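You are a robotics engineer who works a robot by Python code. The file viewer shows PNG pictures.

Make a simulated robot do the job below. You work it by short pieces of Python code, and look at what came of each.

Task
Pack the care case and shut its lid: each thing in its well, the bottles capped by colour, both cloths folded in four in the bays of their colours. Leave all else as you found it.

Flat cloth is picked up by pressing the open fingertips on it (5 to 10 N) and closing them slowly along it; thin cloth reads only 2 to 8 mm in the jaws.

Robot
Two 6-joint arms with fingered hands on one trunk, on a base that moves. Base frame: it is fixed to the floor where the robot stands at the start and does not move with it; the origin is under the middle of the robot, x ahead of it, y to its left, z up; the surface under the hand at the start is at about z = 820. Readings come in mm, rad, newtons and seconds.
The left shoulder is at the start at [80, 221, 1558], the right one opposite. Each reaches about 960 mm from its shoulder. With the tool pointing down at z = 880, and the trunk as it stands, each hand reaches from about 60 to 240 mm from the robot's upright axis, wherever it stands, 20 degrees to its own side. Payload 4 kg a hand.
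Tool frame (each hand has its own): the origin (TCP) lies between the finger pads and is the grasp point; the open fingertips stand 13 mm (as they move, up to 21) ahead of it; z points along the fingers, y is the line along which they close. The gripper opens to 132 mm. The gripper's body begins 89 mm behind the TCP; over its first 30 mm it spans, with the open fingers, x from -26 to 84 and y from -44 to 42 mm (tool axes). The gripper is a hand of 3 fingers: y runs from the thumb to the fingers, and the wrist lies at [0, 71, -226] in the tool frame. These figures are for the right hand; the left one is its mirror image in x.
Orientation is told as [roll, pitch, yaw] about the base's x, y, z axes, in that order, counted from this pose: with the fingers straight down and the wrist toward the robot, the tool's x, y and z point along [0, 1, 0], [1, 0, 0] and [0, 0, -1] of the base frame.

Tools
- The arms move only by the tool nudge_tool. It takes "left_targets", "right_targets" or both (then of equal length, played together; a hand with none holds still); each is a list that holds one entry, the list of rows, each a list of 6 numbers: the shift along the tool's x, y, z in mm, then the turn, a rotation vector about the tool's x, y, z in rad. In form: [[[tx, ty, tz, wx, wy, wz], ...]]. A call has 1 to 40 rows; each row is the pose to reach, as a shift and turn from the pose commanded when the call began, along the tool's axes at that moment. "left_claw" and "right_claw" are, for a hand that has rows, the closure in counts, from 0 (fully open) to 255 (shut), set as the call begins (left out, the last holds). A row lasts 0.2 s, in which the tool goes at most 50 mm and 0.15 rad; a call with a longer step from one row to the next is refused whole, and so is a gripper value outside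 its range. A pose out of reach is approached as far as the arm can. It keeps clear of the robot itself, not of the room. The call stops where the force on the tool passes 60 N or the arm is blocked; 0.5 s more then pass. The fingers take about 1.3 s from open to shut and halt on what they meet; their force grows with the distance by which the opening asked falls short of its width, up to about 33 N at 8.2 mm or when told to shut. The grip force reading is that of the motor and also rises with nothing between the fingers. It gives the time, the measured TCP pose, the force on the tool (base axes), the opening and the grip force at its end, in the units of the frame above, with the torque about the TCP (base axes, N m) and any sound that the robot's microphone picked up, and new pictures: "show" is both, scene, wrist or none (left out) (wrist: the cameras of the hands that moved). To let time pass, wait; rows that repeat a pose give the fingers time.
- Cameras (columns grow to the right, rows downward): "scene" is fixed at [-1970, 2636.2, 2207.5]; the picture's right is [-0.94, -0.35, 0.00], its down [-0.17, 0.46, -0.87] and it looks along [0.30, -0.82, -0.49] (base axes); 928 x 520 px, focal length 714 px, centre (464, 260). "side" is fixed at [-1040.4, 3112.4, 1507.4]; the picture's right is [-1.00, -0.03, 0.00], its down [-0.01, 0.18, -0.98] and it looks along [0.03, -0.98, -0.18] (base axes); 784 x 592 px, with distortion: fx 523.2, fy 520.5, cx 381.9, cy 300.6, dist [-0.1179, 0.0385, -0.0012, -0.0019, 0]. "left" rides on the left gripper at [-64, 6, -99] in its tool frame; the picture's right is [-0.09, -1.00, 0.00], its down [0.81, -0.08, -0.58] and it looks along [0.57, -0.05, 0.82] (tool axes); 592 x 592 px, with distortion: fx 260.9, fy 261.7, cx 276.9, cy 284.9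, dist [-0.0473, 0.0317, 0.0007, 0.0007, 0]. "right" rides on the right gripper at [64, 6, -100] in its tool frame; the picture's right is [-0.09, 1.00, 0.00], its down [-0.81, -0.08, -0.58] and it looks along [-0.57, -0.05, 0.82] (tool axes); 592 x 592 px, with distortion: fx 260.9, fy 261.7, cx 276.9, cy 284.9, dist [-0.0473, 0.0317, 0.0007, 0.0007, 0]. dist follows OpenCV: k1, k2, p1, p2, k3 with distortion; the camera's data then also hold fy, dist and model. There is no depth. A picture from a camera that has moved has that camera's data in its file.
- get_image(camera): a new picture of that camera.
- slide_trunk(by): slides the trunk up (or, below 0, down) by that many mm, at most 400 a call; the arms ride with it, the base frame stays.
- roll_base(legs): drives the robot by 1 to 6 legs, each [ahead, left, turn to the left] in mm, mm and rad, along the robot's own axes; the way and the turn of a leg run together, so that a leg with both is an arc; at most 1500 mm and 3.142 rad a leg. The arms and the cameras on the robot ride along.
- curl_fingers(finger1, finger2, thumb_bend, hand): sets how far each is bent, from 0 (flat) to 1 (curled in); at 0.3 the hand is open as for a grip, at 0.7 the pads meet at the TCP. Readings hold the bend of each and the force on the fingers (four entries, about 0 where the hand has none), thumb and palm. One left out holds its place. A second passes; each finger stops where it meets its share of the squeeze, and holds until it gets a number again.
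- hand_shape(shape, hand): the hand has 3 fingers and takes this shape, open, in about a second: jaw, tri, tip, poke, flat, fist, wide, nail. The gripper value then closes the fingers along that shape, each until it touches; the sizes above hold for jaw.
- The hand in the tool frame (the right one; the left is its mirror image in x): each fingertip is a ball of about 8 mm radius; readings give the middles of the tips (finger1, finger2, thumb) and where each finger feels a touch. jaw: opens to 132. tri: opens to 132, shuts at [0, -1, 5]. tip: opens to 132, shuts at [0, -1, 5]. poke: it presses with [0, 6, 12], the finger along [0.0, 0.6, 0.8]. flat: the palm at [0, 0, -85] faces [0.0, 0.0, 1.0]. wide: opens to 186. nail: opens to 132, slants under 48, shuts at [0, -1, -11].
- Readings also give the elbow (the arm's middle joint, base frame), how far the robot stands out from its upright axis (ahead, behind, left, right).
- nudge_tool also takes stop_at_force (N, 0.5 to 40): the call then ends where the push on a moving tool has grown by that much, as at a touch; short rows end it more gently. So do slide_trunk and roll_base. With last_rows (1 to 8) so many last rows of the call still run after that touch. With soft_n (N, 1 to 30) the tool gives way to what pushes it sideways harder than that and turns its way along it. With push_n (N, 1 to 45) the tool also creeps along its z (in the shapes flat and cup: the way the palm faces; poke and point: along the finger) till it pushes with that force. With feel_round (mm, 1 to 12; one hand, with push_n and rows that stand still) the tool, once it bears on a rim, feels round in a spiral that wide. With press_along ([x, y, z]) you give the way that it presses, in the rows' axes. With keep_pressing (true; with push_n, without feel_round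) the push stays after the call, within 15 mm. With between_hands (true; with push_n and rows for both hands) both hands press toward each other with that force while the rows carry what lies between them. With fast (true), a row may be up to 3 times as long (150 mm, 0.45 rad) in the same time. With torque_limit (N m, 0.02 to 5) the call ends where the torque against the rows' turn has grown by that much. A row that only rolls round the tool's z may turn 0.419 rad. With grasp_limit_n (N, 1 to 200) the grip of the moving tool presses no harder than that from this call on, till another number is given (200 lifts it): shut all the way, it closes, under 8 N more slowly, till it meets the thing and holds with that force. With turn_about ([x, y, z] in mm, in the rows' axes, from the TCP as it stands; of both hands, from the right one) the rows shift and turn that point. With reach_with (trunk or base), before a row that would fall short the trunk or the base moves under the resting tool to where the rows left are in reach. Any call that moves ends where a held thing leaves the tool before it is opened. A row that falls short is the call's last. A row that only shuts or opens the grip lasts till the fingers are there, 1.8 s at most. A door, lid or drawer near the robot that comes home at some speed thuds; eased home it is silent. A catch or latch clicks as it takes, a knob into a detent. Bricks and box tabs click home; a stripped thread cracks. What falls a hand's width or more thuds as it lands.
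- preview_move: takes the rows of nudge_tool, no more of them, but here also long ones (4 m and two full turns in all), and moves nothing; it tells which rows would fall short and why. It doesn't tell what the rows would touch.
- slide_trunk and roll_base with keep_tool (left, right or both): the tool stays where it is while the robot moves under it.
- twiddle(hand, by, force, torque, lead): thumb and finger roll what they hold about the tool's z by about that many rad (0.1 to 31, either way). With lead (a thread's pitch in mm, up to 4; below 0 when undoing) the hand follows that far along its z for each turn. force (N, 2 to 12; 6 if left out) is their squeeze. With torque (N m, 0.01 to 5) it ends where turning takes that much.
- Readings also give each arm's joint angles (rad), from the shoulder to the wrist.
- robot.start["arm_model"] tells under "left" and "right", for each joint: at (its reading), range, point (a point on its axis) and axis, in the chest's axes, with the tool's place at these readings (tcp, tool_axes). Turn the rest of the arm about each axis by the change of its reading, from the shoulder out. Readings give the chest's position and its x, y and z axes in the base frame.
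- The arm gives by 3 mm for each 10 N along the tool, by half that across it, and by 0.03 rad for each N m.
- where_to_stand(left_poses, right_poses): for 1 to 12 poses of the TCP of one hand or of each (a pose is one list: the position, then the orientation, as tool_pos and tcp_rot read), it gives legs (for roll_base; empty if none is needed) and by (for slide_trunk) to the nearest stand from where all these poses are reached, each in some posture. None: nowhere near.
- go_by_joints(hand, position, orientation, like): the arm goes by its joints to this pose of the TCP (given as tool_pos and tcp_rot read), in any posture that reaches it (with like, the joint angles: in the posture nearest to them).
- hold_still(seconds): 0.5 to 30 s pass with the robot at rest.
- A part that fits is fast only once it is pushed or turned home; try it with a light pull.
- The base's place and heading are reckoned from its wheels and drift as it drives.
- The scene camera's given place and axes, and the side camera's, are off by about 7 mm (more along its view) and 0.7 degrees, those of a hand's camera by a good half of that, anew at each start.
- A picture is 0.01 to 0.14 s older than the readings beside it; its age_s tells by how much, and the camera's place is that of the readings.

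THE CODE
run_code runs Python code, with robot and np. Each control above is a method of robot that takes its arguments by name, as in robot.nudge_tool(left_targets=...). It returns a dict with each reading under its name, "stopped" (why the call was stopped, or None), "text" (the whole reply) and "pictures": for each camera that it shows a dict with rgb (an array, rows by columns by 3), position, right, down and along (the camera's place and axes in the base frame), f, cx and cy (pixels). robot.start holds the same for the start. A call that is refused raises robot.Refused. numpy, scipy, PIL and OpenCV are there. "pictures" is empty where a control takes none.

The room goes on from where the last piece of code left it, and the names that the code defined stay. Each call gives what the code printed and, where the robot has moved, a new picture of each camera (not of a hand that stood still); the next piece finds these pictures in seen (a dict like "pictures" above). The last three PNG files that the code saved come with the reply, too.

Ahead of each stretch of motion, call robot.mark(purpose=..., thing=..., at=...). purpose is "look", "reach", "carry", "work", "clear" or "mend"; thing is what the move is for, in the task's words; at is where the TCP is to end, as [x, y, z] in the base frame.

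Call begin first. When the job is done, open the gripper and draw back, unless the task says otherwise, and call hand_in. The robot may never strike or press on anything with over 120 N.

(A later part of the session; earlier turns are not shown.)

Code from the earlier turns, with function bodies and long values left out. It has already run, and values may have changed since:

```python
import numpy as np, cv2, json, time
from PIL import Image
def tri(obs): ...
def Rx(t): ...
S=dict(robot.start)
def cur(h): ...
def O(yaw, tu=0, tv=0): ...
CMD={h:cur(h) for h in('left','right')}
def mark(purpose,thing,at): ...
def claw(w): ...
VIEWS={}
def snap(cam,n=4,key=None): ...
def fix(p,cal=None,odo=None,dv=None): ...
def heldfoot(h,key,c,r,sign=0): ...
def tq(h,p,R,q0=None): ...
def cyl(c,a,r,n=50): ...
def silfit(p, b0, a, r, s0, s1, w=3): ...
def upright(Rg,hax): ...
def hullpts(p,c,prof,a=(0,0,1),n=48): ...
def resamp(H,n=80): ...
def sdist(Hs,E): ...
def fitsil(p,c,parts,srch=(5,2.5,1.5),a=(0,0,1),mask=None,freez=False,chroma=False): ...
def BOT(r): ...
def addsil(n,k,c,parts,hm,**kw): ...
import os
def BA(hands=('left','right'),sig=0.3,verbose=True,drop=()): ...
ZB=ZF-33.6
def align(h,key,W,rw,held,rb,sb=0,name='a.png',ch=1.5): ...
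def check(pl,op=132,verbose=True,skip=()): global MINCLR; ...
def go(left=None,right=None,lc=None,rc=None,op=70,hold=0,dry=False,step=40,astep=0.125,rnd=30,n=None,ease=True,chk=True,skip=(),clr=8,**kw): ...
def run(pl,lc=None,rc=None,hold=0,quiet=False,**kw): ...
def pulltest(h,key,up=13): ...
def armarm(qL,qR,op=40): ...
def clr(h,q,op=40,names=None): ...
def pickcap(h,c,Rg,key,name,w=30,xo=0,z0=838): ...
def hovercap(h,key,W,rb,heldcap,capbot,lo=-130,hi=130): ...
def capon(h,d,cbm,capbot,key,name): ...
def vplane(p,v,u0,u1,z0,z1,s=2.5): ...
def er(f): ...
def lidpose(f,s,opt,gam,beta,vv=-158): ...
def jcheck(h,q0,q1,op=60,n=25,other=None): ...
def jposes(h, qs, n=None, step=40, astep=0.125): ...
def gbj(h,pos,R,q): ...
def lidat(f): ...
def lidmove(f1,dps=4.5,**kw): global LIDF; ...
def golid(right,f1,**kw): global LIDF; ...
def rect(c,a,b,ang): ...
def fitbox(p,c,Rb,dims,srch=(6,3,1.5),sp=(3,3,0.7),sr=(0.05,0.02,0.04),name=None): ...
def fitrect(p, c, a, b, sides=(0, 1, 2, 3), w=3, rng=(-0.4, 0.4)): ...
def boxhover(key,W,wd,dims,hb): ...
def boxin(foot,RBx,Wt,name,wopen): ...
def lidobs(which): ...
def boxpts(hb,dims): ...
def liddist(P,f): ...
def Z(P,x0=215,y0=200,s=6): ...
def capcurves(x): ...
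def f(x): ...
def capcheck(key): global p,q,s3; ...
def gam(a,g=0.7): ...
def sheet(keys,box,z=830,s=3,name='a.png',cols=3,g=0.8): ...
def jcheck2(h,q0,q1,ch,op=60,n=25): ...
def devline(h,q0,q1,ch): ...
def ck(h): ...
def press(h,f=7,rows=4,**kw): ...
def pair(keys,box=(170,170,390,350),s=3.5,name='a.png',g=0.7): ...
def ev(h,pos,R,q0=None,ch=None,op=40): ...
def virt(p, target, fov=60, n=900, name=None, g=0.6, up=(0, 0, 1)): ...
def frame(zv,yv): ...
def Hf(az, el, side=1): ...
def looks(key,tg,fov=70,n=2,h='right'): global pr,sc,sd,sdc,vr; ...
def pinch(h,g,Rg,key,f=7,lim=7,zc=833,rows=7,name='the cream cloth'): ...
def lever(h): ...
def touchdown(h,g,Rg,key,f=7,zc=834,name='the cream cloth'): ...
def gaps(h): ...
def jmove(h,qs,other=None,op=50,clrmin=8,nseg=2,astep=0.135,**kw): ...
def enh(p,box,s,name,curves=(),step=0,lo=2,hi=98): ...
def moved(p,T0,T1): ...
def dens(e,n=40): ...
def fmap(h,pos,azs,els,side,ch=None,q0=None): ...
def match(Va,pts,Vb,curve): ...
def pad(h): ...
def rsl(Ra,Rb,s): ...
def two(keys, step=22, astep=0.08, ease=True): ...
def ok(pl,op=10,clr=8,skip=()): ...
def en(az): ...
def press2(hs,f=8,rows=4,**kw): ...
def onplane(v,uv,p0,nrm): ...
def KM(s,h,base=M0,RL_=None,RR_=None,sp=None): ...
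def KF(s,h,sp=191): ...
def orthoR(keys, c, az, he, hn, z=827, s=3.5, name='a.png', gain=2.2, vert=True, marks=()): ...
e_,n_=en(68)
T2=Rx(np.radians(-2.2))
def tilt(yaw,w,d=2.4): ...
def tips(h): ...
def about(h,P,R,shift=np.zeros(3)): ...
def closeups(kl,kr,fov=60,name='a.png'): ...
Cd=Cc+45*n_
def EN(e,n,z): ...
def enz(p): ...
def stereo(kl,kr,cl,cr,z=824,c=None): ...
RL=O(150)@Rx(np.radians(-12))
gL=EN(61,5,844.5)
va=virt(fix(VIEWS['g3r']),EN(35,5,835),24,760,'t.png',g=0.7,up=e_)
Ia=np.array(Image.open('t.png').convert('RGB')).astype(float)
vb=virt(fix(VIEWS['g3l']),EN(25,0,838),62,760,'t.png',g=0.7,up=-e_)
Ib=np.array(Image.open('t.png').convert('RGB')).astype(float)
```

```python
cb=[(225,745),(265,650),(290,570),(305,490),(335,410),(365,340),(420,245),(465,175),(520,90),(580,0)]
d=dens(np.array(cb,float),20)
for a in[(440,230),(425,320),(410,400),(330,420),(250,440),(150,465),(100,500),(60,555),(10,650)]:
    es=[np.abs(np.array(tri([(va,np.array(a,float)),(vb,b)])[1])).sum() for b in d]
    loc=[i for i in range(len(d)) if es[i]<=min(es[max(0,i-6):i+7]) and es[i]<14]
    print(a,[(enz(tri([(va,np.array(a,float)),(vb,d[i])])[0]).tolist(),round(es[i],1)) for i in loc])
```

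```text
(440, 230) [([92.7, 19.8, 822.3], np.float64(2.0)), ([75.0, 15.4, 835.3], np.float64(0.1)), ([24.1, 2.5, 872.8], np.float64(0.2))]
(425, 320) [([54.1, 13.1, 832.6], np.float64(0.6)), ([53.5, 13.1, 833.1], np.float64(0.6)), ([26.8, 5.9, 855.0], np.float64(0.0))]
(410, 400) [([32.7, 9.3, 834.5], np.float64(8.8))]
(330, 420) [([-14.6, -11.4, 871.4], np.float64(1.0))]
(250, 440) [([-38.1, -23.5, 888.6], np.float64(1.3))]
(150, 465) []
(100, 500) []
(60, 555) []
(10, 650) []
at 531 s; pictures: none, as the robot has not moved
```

```python
t,R=cur('left'); th=np.array(S['left_fingertips'])[2]
def thumbpose(P,yaw,a,w):
    R=O(yaw)@Rx(np.radians(-a)); return (P-R@np.array([0,-(w/2+8),3.5]),R)
P=EN(60,24,831.3)
mark('work','the cream cloth',P)
r=run({'left':[thumbpose(P+[0,0,3],151,9,34),thumbpose(P+[0,0,0.5],152,7,34),thumbpose(P,152,6.5,34)]})
print(enz(tips('left')))
sch=[(7,28),(8,21),(9.5,14),(11,8),(13,2),(14,0),(14,0),(14,0),(14,0)]
r=run({'left':[thumbpose(P,152,a,w) for a,w in sch]},lc=255,grasp_limit_n=7)
print(gaps('left'),enz(tips('left')))
snap('left',3,'g4l'); snap('right',3,'g4r'); closeups('g4l','g4r',70)
```

```text
left pos [544. 107. 838.] rpy [ -0.3  -6.6 152.5] F [0.  0.  0.1] M [0.03 0.   0.01] w 33.6 gf 0.1 dcmd [-0.8  0.8  0.4]
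[[ 77.3 -25.8 835.5]
 [ 53.3 -28.1 835.8]
 [ 60.   23.4 831.5]]
left pos [561.3  97.1 838. ] rpy [ -0.2 -13.9 152.5] F [ 0.4 -0.   3.2] M [ 0.01 -0.    0.01] w 0.0 gf 7.4 dcmd [ 0.9 -1.   1.4]
[14.9 13.5] [[ 73.   12.1 833.1]
 [ 48.6  11.2 832.8]
 [ 59.4  25.7 830.8]]
at 534 s; pictures: scene, left, side, a.png
```

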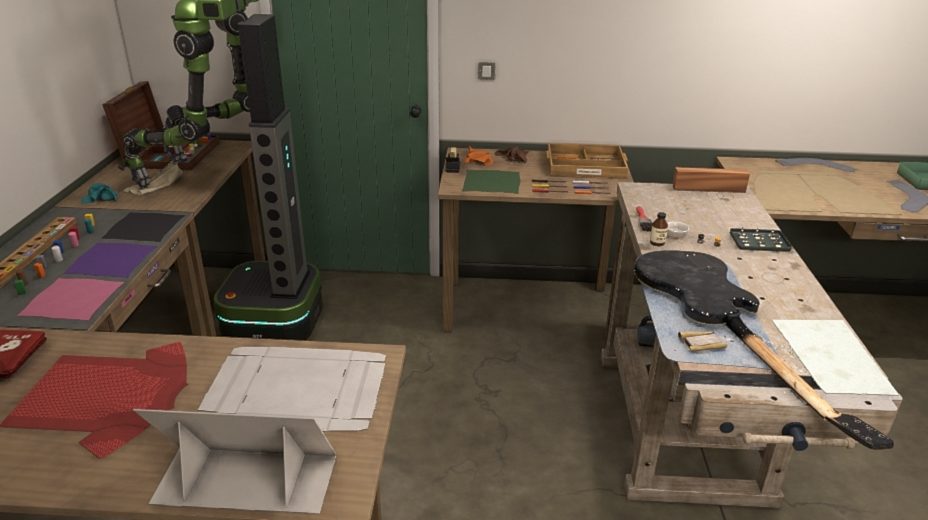

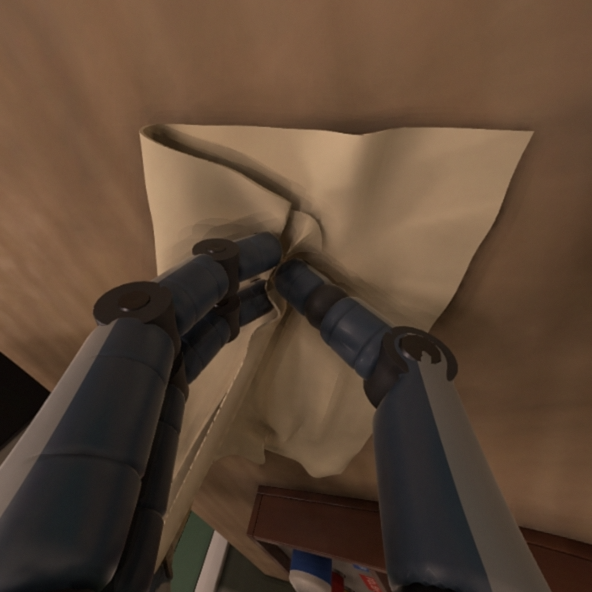

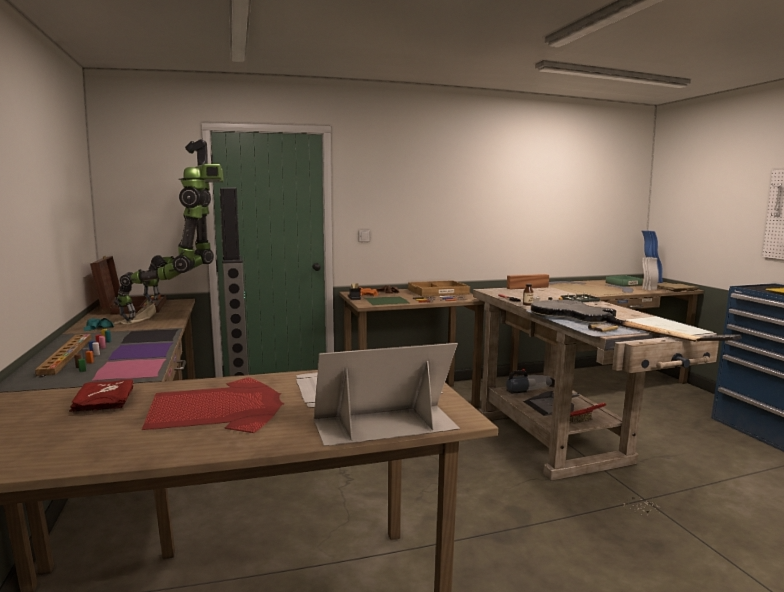

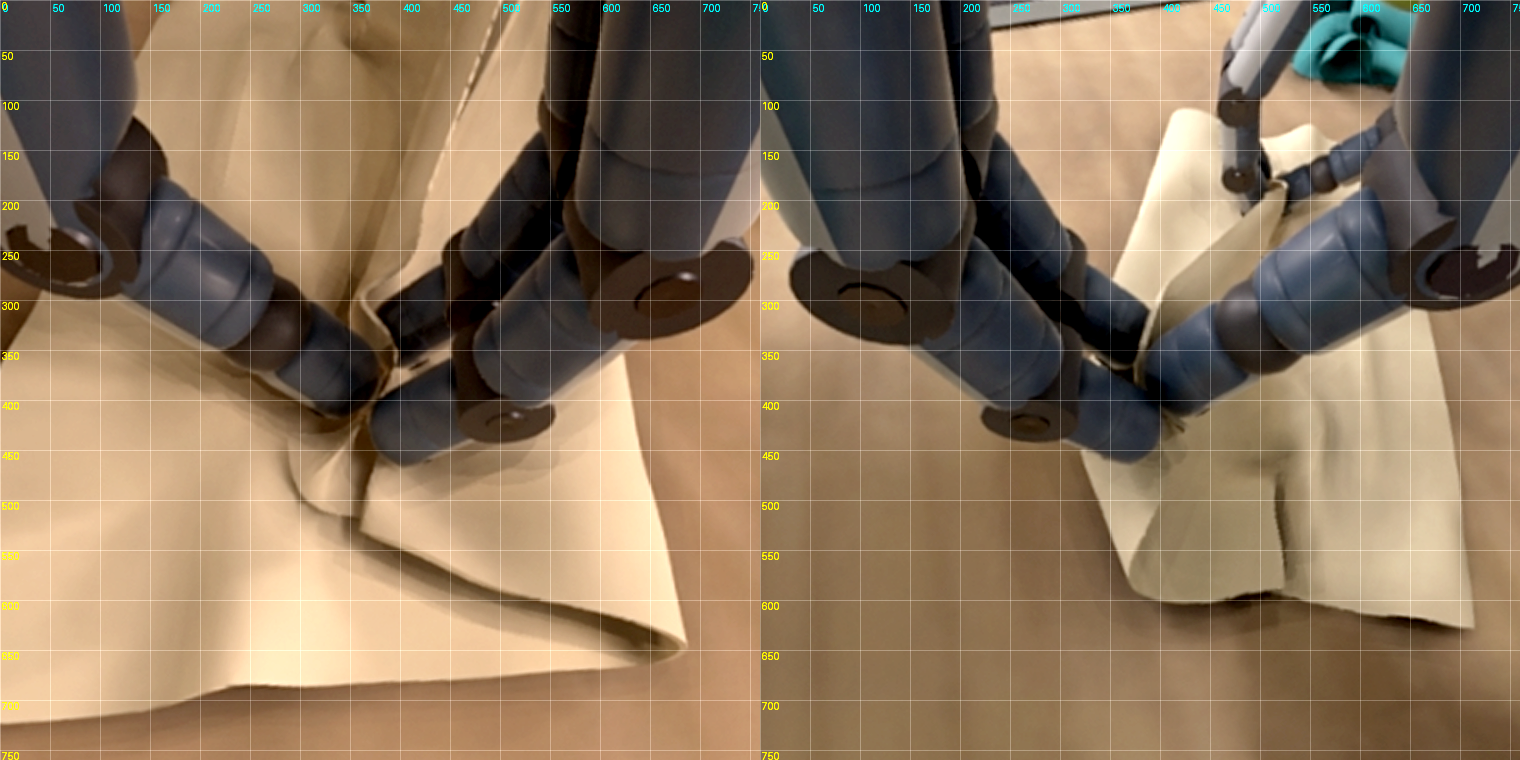

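```python
print(np.linalg.norm(pad('left')-pad('right')))
pL=pad('left'); 
pl=two([(pL+[0,0,18]-3*n_+2*e_,CMD['left'][1],pad('right')-[0,0,2],CMD['right'][1]),(EN(82,-40,902),O(154)@Rx(np.radians(-6)),EN(-103,-55,902),O(158)@T2)],step=11)
if ok(pl,clr=-3):
    r=run(pl); print(gaps('left'),gaps('right'))
    snap('left',2,'g5l'); snap('right',2,'g5r'); closeups('g5l','g5r',85)
```

```text
192.51394334384236
left 11 rows; ikerr 0.000 margin 0.16 dq 0.06 qend [-0.12 -0.15  1.77  0.21 -1.07  2.77] {'bench': (5, 'fing', 0), 'cloth2': (32, 'fing', 0)}
right 11 rows; ikerr 0.000 margin 0.63 dq 0.01 qend [-0.81 -0.14  1.76 -0.62 -1.38 -1.9 ] {}
 arm-arm (42, 'fore', 'wrist', 0)
left pos [514.9 137.2 906.9] rpy [ -0.3  -6.1 154.1] F [-0.1 -0.2 -0.8] M [ 0.    0.01 -0.02] w 0.0 gf 6.9 dcmd [-0.9 -1.8 -0.1]
right pos [432.7 -26.6 907. ] rpy [  0.   -2.2 158.4] F [0.8 0.2 0. ] M [ 0.02 -0.01  0.  ] w 0.1 gf 6.8 dcmd [0.4 0.3 0. ]
[13.2 12.8] [11.9 13.4]
at 537 s; pictures: scene, right, left, side, a.png
```

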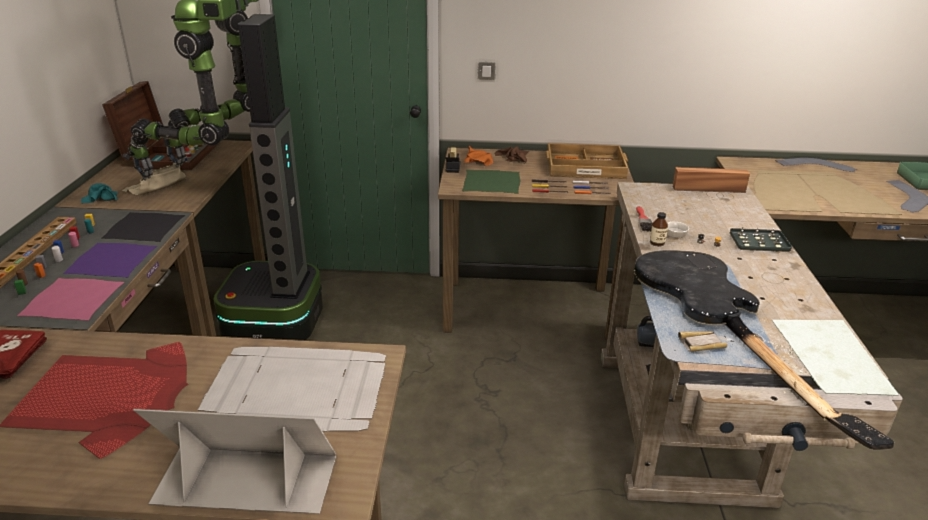

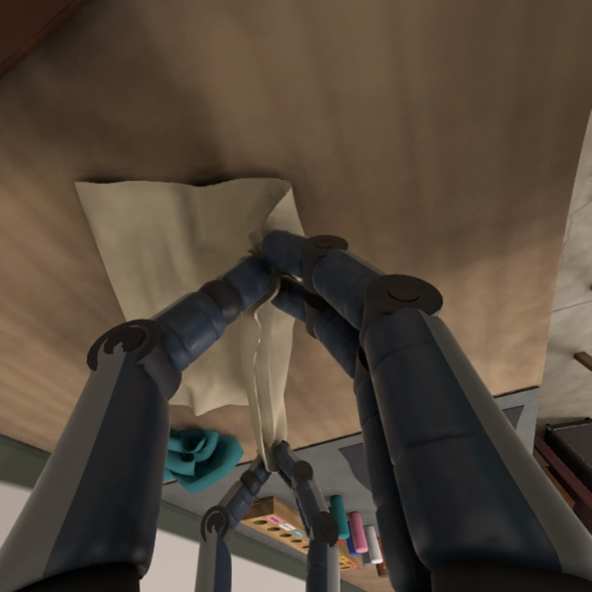

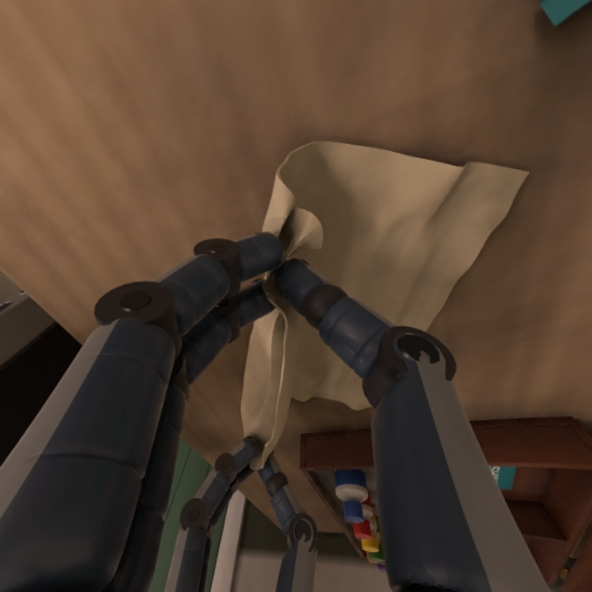

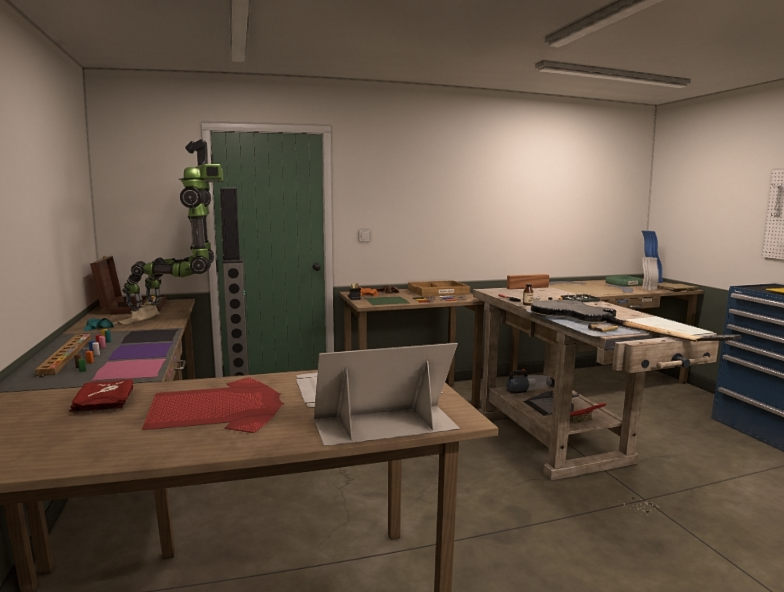

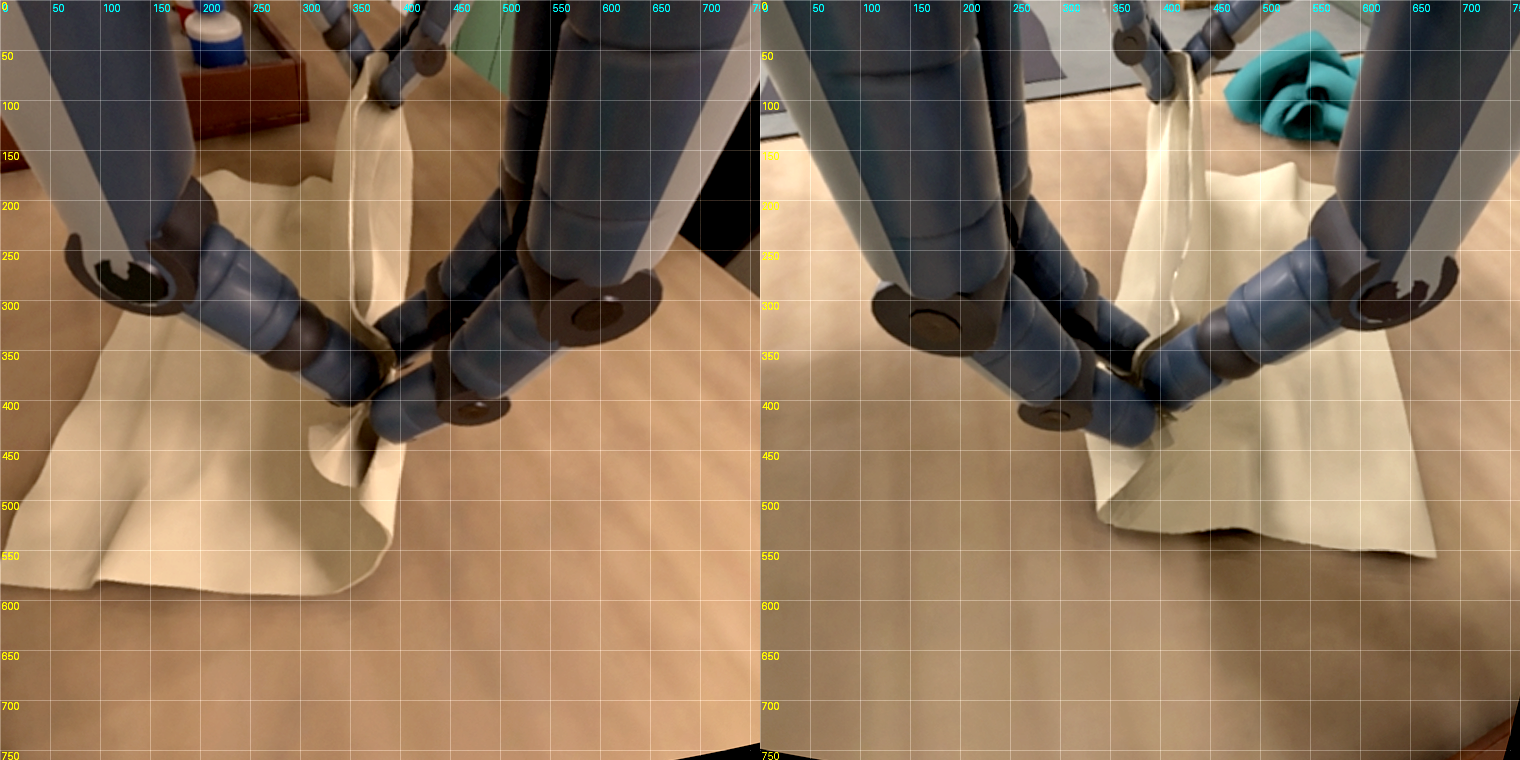

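```python
RL=O(156)@Rx(np.radians(-4)); RR=O(158)@T2
def KE(nL,nR,h,eL=82,eR=-106): return (EN(eL,nL,ZB+h),RL,EN(eR,nR,ZB+h),RR)
mark('work','the cream cloth',EN(-106,-185,865))
pl=two([KE(-100,-108,72,81,-105),KE(-150,-152,54),KE(-188,-188,42)],step=17)
if ok(pl,clr=2):
    r=run(pl); print(gaps('left'),gaps('right'))
    k=two([KE(-150,-150,72),KE(-108,-108,98)],step=17)
    if ok(k,clr=2):
        r=run(k)
        snap('left',2,'g6l'); snap('right',2,'g6r')
        orthoR(['g6l','g6r'],Cd-20*n_,68,160,110,z=822,s=3.2,marks=list(tips('left'))+list(tips('right')))
```

```text
left 12 rows; ikerr 0.000 margin 0.24 dq 0.04 qend [ 0.09 -0.52  1.92  0.38 -0.88  2.47] {'bench': (32, 'fing', 11)}
right 12 rows; ikerr 0.000 margin 0.48 dq 0.04 qend [-1.23 -0.2   1.68 -0.66 -1.53 -1.49] {'bench': (32, 'fing', 11)}
 arm-arm (59, 'fore', 'wrist', 11)
left pos [377.3 193.5 865.7] rpy [ -0.2  -3.8 156.2] F [ 0.3  0.3 -0.5] M [ 0.04 -0.02 -0.01] w 0.0 gf 6.8 dcmd [-1.1 -0.9  0.6]
right pos [307.5  18.6 865.9] rpy [ -0.1  -2.1 158.3] F [-0.5  0.6 -0.1] M [-0.03 -0.   -0.01] w 0.1 gf 6.9 dcmd [-0.4 -1.7  0.8]
[13.2 12.8] [11.9 13.4]
left 8 rows; ikerr 0.000 margin 0.28 dq 0.05 qend [-0.05 -0.34  1.98  0.24 -1.05  2.72] {'bench': (35, 'fing', 0)}
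right 8 rows; ikerr 0.000 margin 0.47 dq 0.05 qend [-0.97 -0.19  1.85 -0.64 -1.51 -1.8 ] {'bench': (36, 'fing', 0)}
 arm-arm (60, 'fore', 'wrist', 0)
left pos [451.6 164.4 921.1] rpy [ -0.2  -4.1 156.1] F [ 0.1 -0.4  1.3] M [ 0.    0.   -0.02] w 0.0 gf 7.2 dcmd [-1.  -0.1 -0. ]
right pos [381.7  -9.6 922.1] rpy [ -0.1  -2.2 158.4] F [ 0.1 -0.  -0.3] M [-0.03 -0.01  0.01] w 0.1 gf 6.9 dcmd [-0.4  0.1  1. ]
cams (e,n,h): [array([143., -84., 186.]), array([-167.,  -91.,  189.])]
at 542 s; pictures: scene, right, left, side, a.png
```

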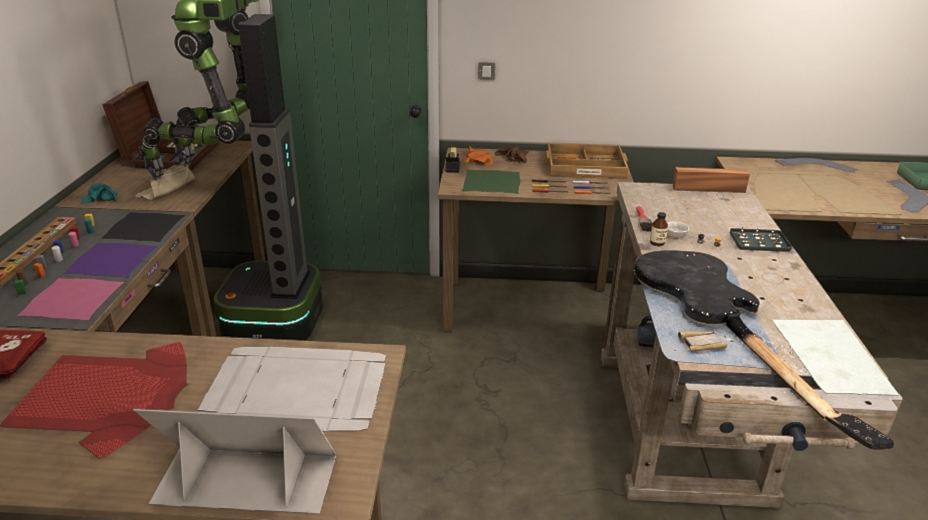

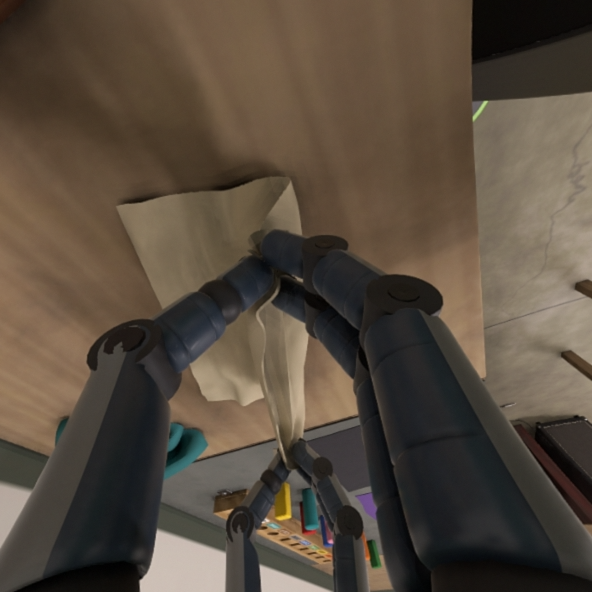

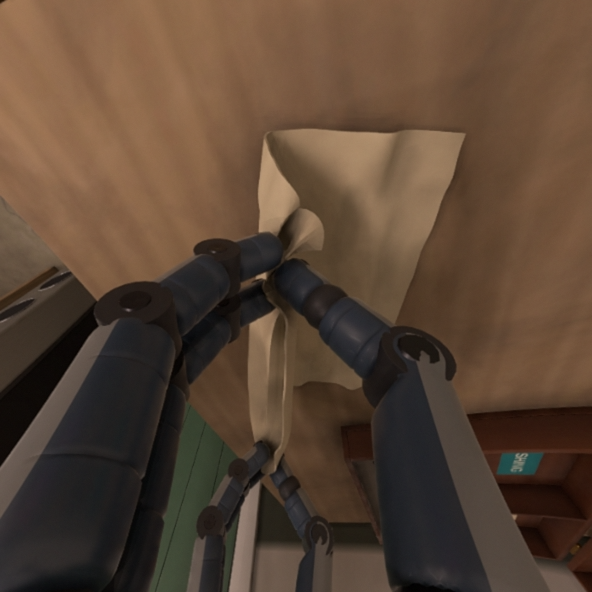

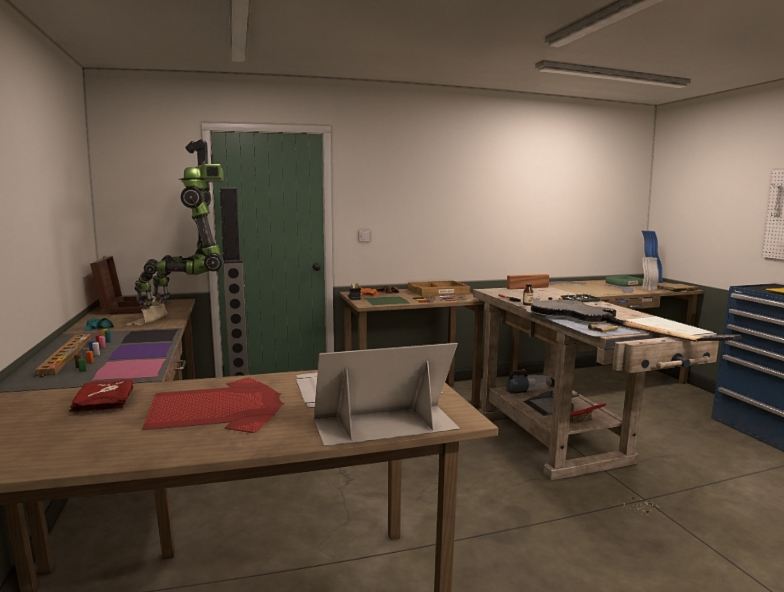

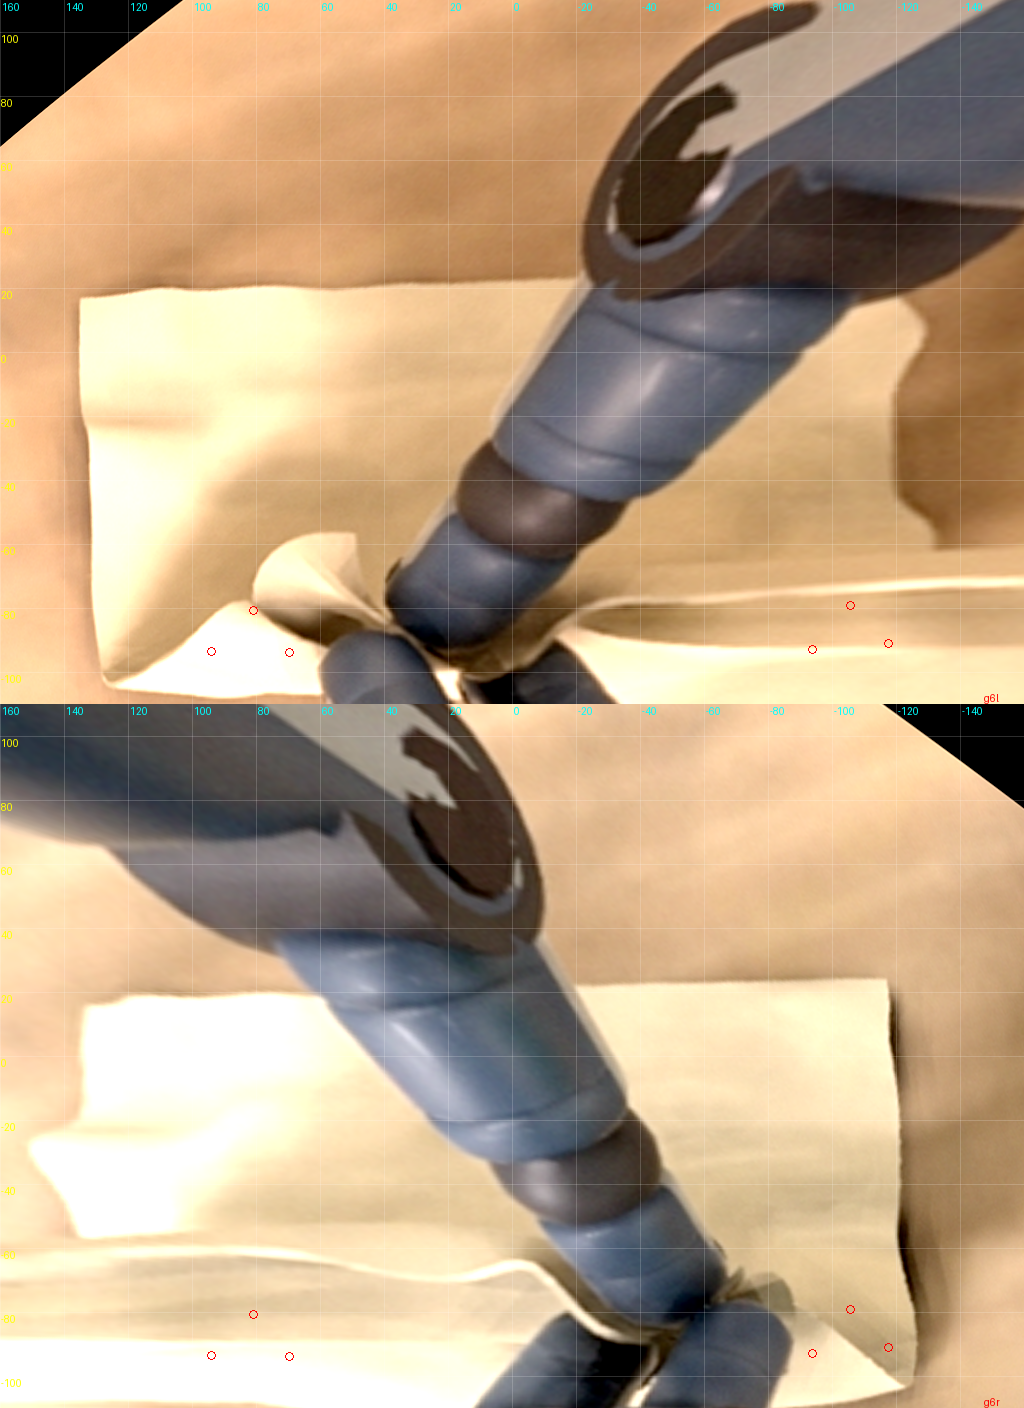

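```python
def KT(nL,nR,h,a,eL,eR): return (EN(eL,nL,ZB+h),O(153)@Rx(np.radians(-a)),EN(eR,nR,ZB+h),O(158)@Rx(np.radians(-a)))
mark('work','the cream cloth',EN(-97,-8,845))
pl=two([KT(-76,-74,88,9,86,-102),KT(-46,-42,66,16,89,-99),KT(-24,-19,40,22,91,-98),KT(-15,-9,24,26,92,-97)],step=13)
if ok(pl,clr=2):
    r=run(pl); print(gaps('left'),gaps('right'))
    snap('left',2,'g7l'); snap('right',2,'g7r')
    orthoR(['g7l','g7r'],Cd-50*n_,68,160,90,z=824,s=3.4,marks=list(tips('left'))+list(tips('right')))
```

```text
left 12 rows; ikerr 0.000 margin 0.17 dq 0.09 qend [-0.18  0.17  1.25  0.07 -1.18  2.83] {'bench': (9, 'fing', 11), 'cloth2': (20, 'fing', 11)}
right 12 rows; ikerr 0.000 margin 0.51 dq 0.07 qend [-0.48  0.1   1.33 -0.19 -1.28 -2.24] {'bench': (9, 'fing', 11)}
 arm-arm (70, 'wrist', 'wrist', 11)
left pos [544.4 137.6 846.7] rpy [ -0.2 -26.2 153.4] F [ 0.5  0.3 -0.1] M [-0.03  0.02  0.01] w 0.0 gf 7.4 dcmd [ 0.1 -0.5  0.1]
right pos [478.9 -40.7 847.4] rpy [  0.2 -25.8 158.2] F [-0.5 -0.  -0.3] M [-0.01  0.03  0.01] w 0.1 gf 7.5 dcmd [-0.2 -1.5  0.8]
[13.2 12.8] [11.9 13.4]
cams (e,n,h): [array([150.,  77., 103.]), array([-158.,   77.,  107.])]
at 545 s; pictures: scene, right, left, side, a.png
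```

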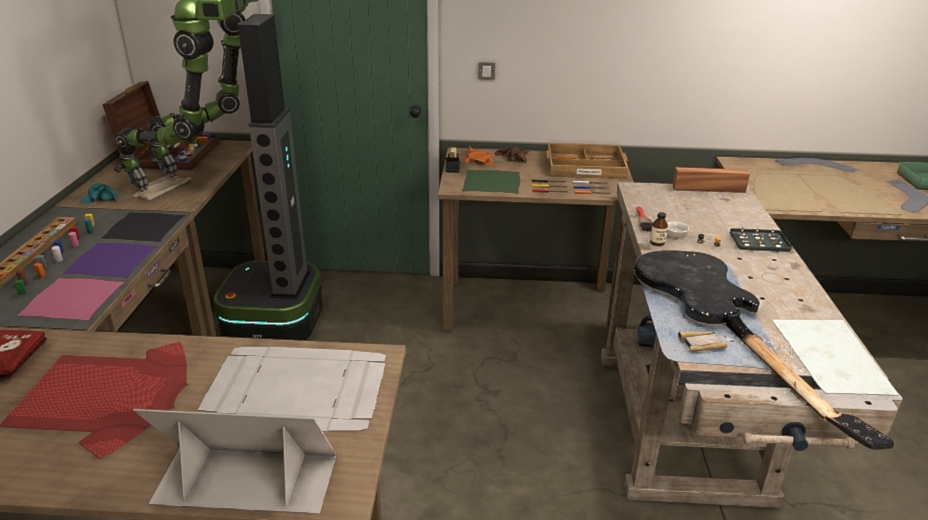

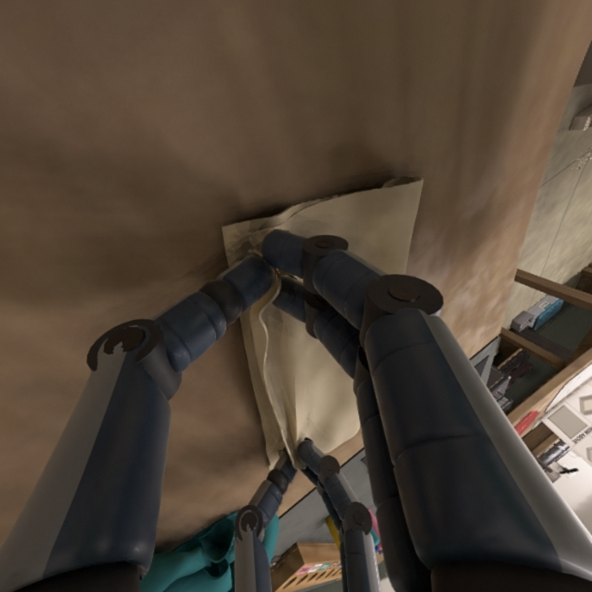

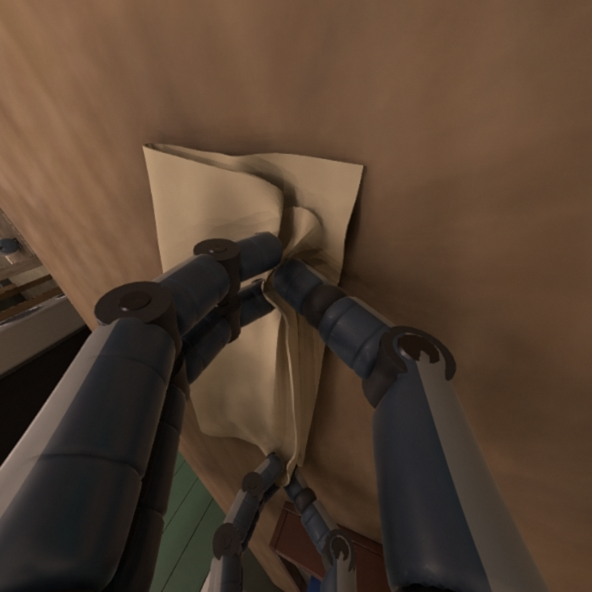

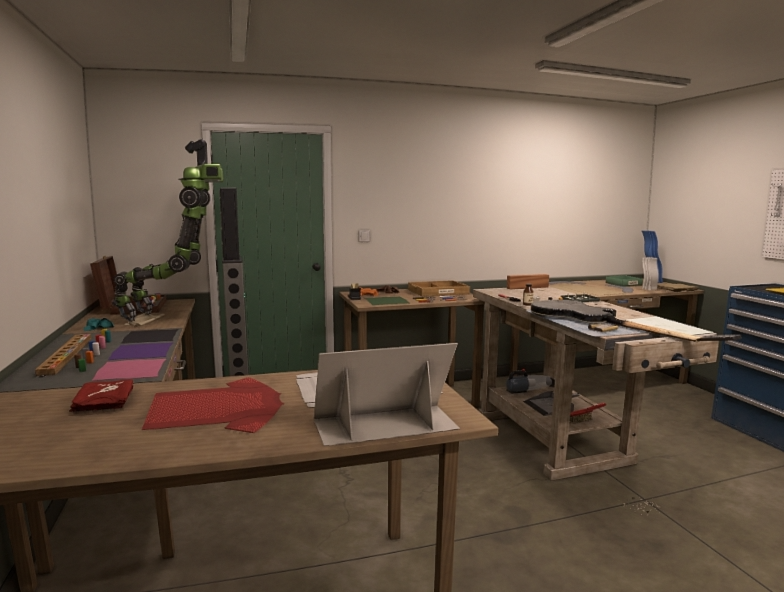

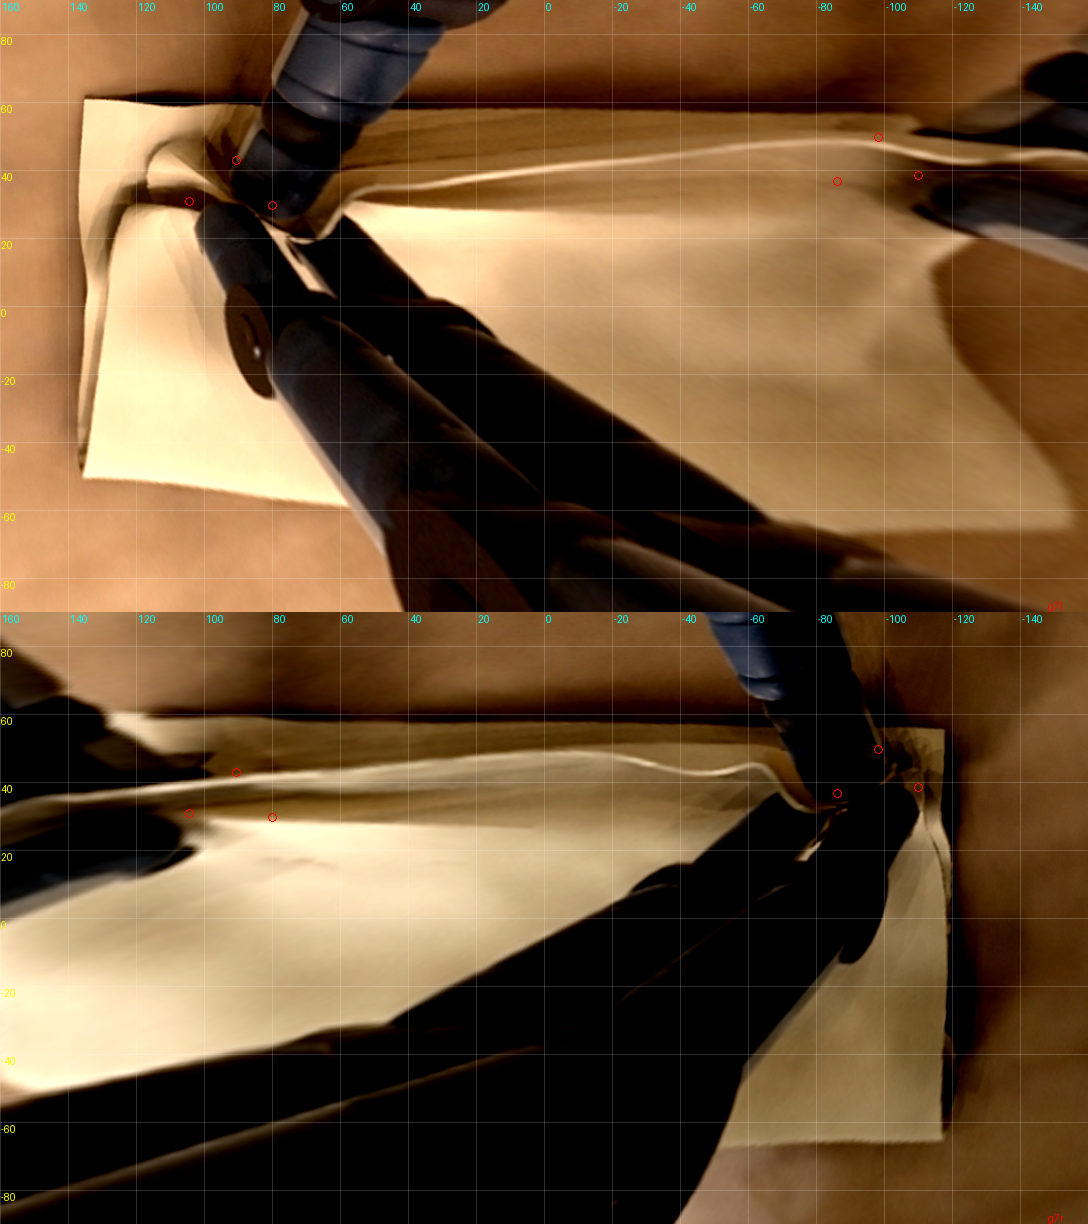

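```python
mark('clear','the cream cloth',EN(-97,25,930))
pl={h:[(CMD[h][0]+[0,0,k]+0.6*k*n_,CMD[h][1]) for k in(1,3,3)] for h in('left','right')}
r=run(pl,lc=claw(24),rc=claw(24),quiet=True)
pL,RL=CMD['left']; pR,RR=CMD['right']
r=go(left=[(pL+14*n_+[0,0,16],RL),(EN(95,-20,935),O(152)@T2)],right=[(pR+14*n_+[0,0,16],RR),(EN(-105,-30,935),O(158)@T2)],op=30,step=16,rnd=10,clr=-3)
snap('left',3,'g8l'); snap('right',3,'g8r')
orthoR(['g8l','g8r'],Cd-50*n_,68,170,90,z=824,s=3.4)
```

```text
left 9 rows; ikerr 0.000 margin 0.16 dq 0.11 qend [-0.08 -0.13  1.82  0.28 -1.09  2.68] {'bench': (13, 'fing', 0), 'cloth2': (17, 'fing', 1)}
right 9 rows; ikerr 0.000 margin 0.60 dq 0.09 qend [-0.74 -0.12  1.82 -0.59 -1.41 -2.01] {'bench': (13, 'fing', 0)}
 arm-arm (70, 'wrist', 'wrist', 0)
left pos [538.6 144.1 935.4] rpy [ -0.1  -2.2 152.2] F [ 0.9 -0.2  0.8] M [ 0.02 -0.01 -0.02] w 24.4 gf 0.0 dcmd [-0.1  0.3  0.4]
right pos [454.1 -38.8 936. ] rpy [ -0.1  -2.  158.1] F [ 0.1 -0.3  0.9] M [ 0.03 -0.01 -0.01] w 24.6 gf 0.1 dcmd [-0.5 -0.9  1. ]
cams (e,n,h): [array([157.,  36., 199.]), array([-166.,   16.,  202.])]
at 548 s; pictures: scene, right, left, side, a.png
```

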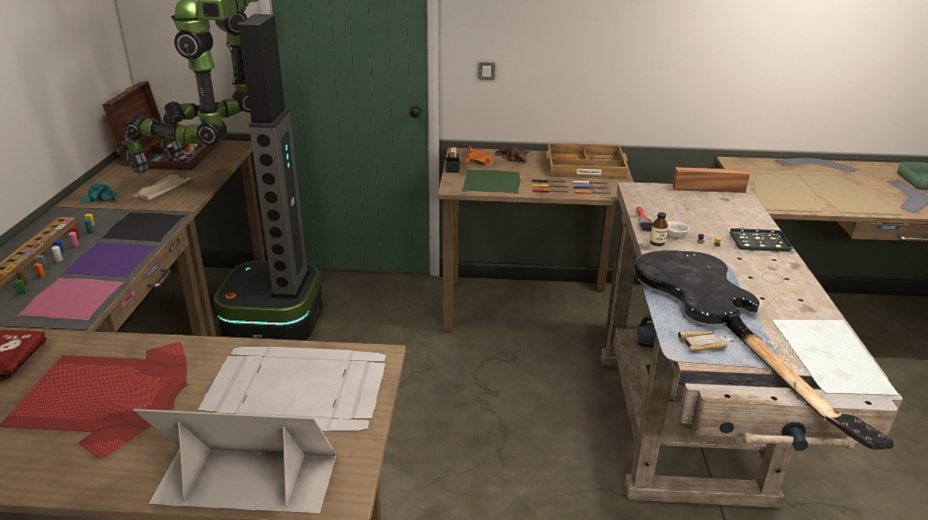

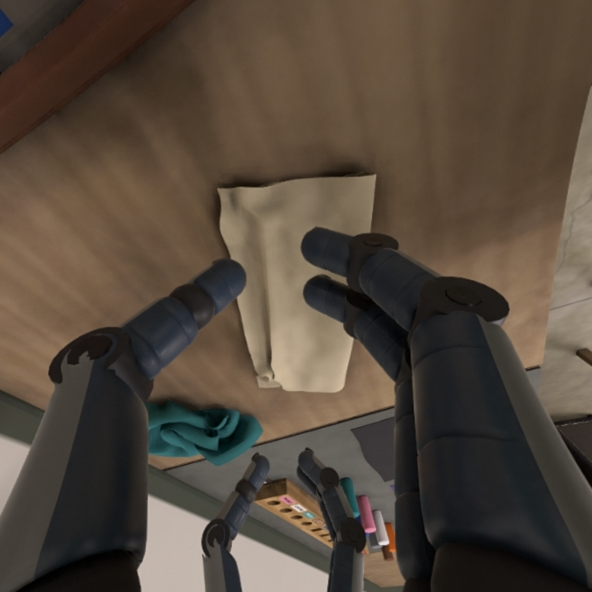

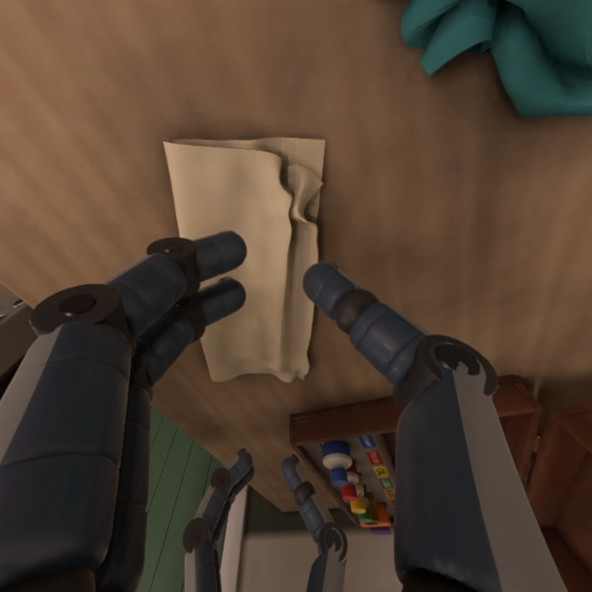

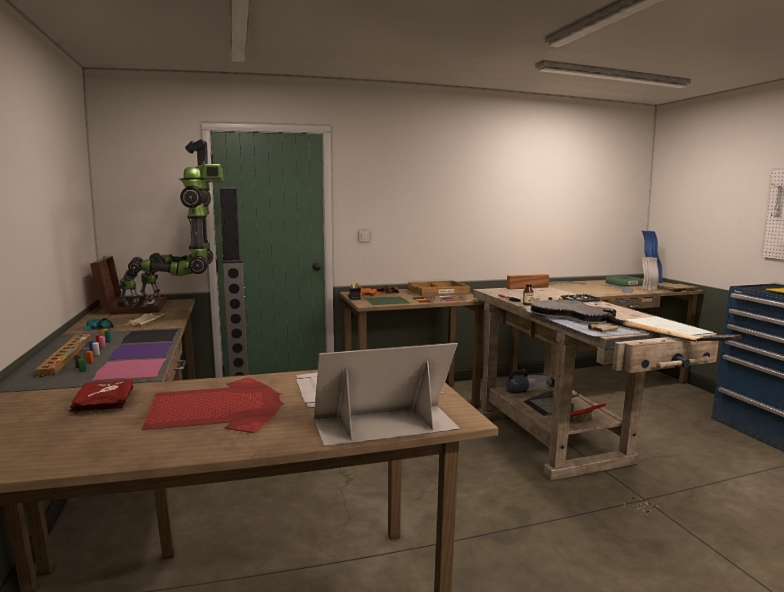

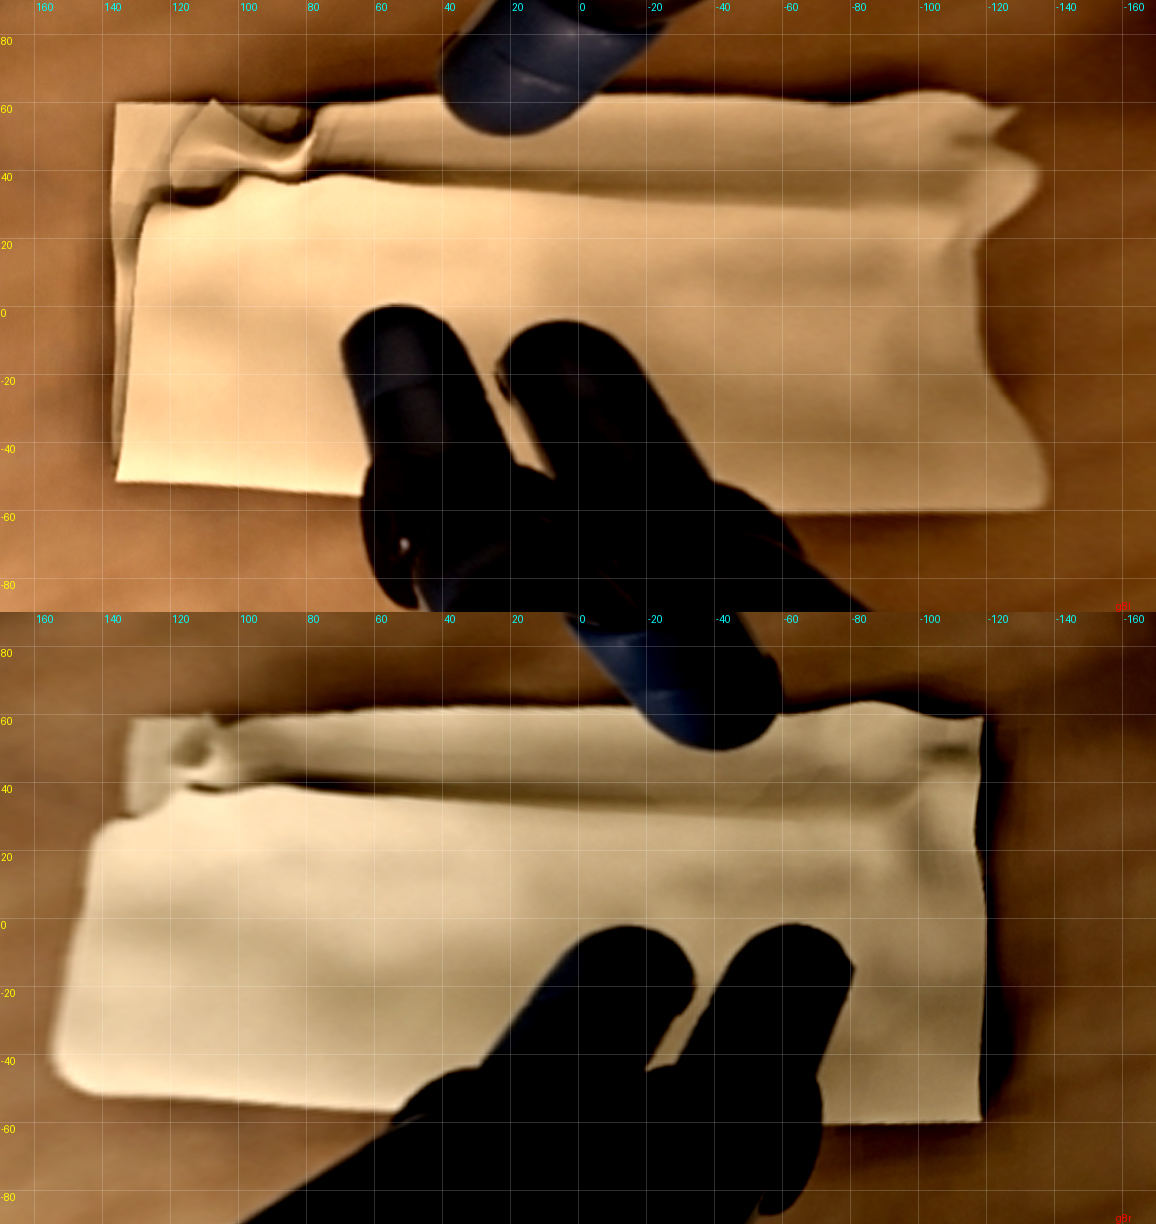

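```python
Cd=Cd-50*n_
P=EN(110,46,831.8); aL=20
gR=EN(-92,-5,837.0); RR=O(158)@T2
mark('work','the cream cloth',P)
r=go(left=[thumbpose(P+[0,0,30],152,aL,24),thumbpose(P,152,aL,24)],right=[(gR+[0,0,30],RR),(gR,RR)],op=24,step=16,rnd=10,clr=-4)
print(enz(tips('left')),enz(tips('right')))
snap('left',2,'g9l'); snap('right',1,'g9r'); closeups('g9l','g9r',70)
```

```text
left 9 rows; ikerr 0.000 margin 0.27 dq 0.08 qend [-0.11  0.09  1.34  0.14 -1.11  2.72] {'bench': (3, 'fing', 8), 'cloth2': (23, 'fing', 8)}
right 9 rows; ikerr 0.000 margin 0.61 dq 0.05 qend [-0.83 -0.08  1.49 -0.65 -1.22 -1.76] {'bench': (4, 'fing', 8)}
 arm-arm (60, 'fore', 'wrist', 5)
left pos [543.4 159.9 842.5] rpy [ -0.3 -19.8 152.3] F [-0.5 -0.6  1.9] M [-0.04 -0.02 -0.01] w 24.6 gf 0.0 dcmd [-0.3 -0.   0.6]
right pos [436.5 -17.3 837.8] rpy [ -0.1  -2.  158.1] F [-0.  -0.4  0. ] M [ 0.02 -0.03 -0.03] w 24.6 gf 0.1 dcmd [ 0.2 -0.7  0.8]
[[126.1   8.8 844.9]
 [102.2   6.1 844.5]
 [110.7  46.8 831.7]] [[-104.5  -24.5  833.5]
 [ -80.5  -24.8  833.4]
 [ -92.2   16.1  833. ]]
at 550 s; pictures: scene, right, left, side, a.png
```

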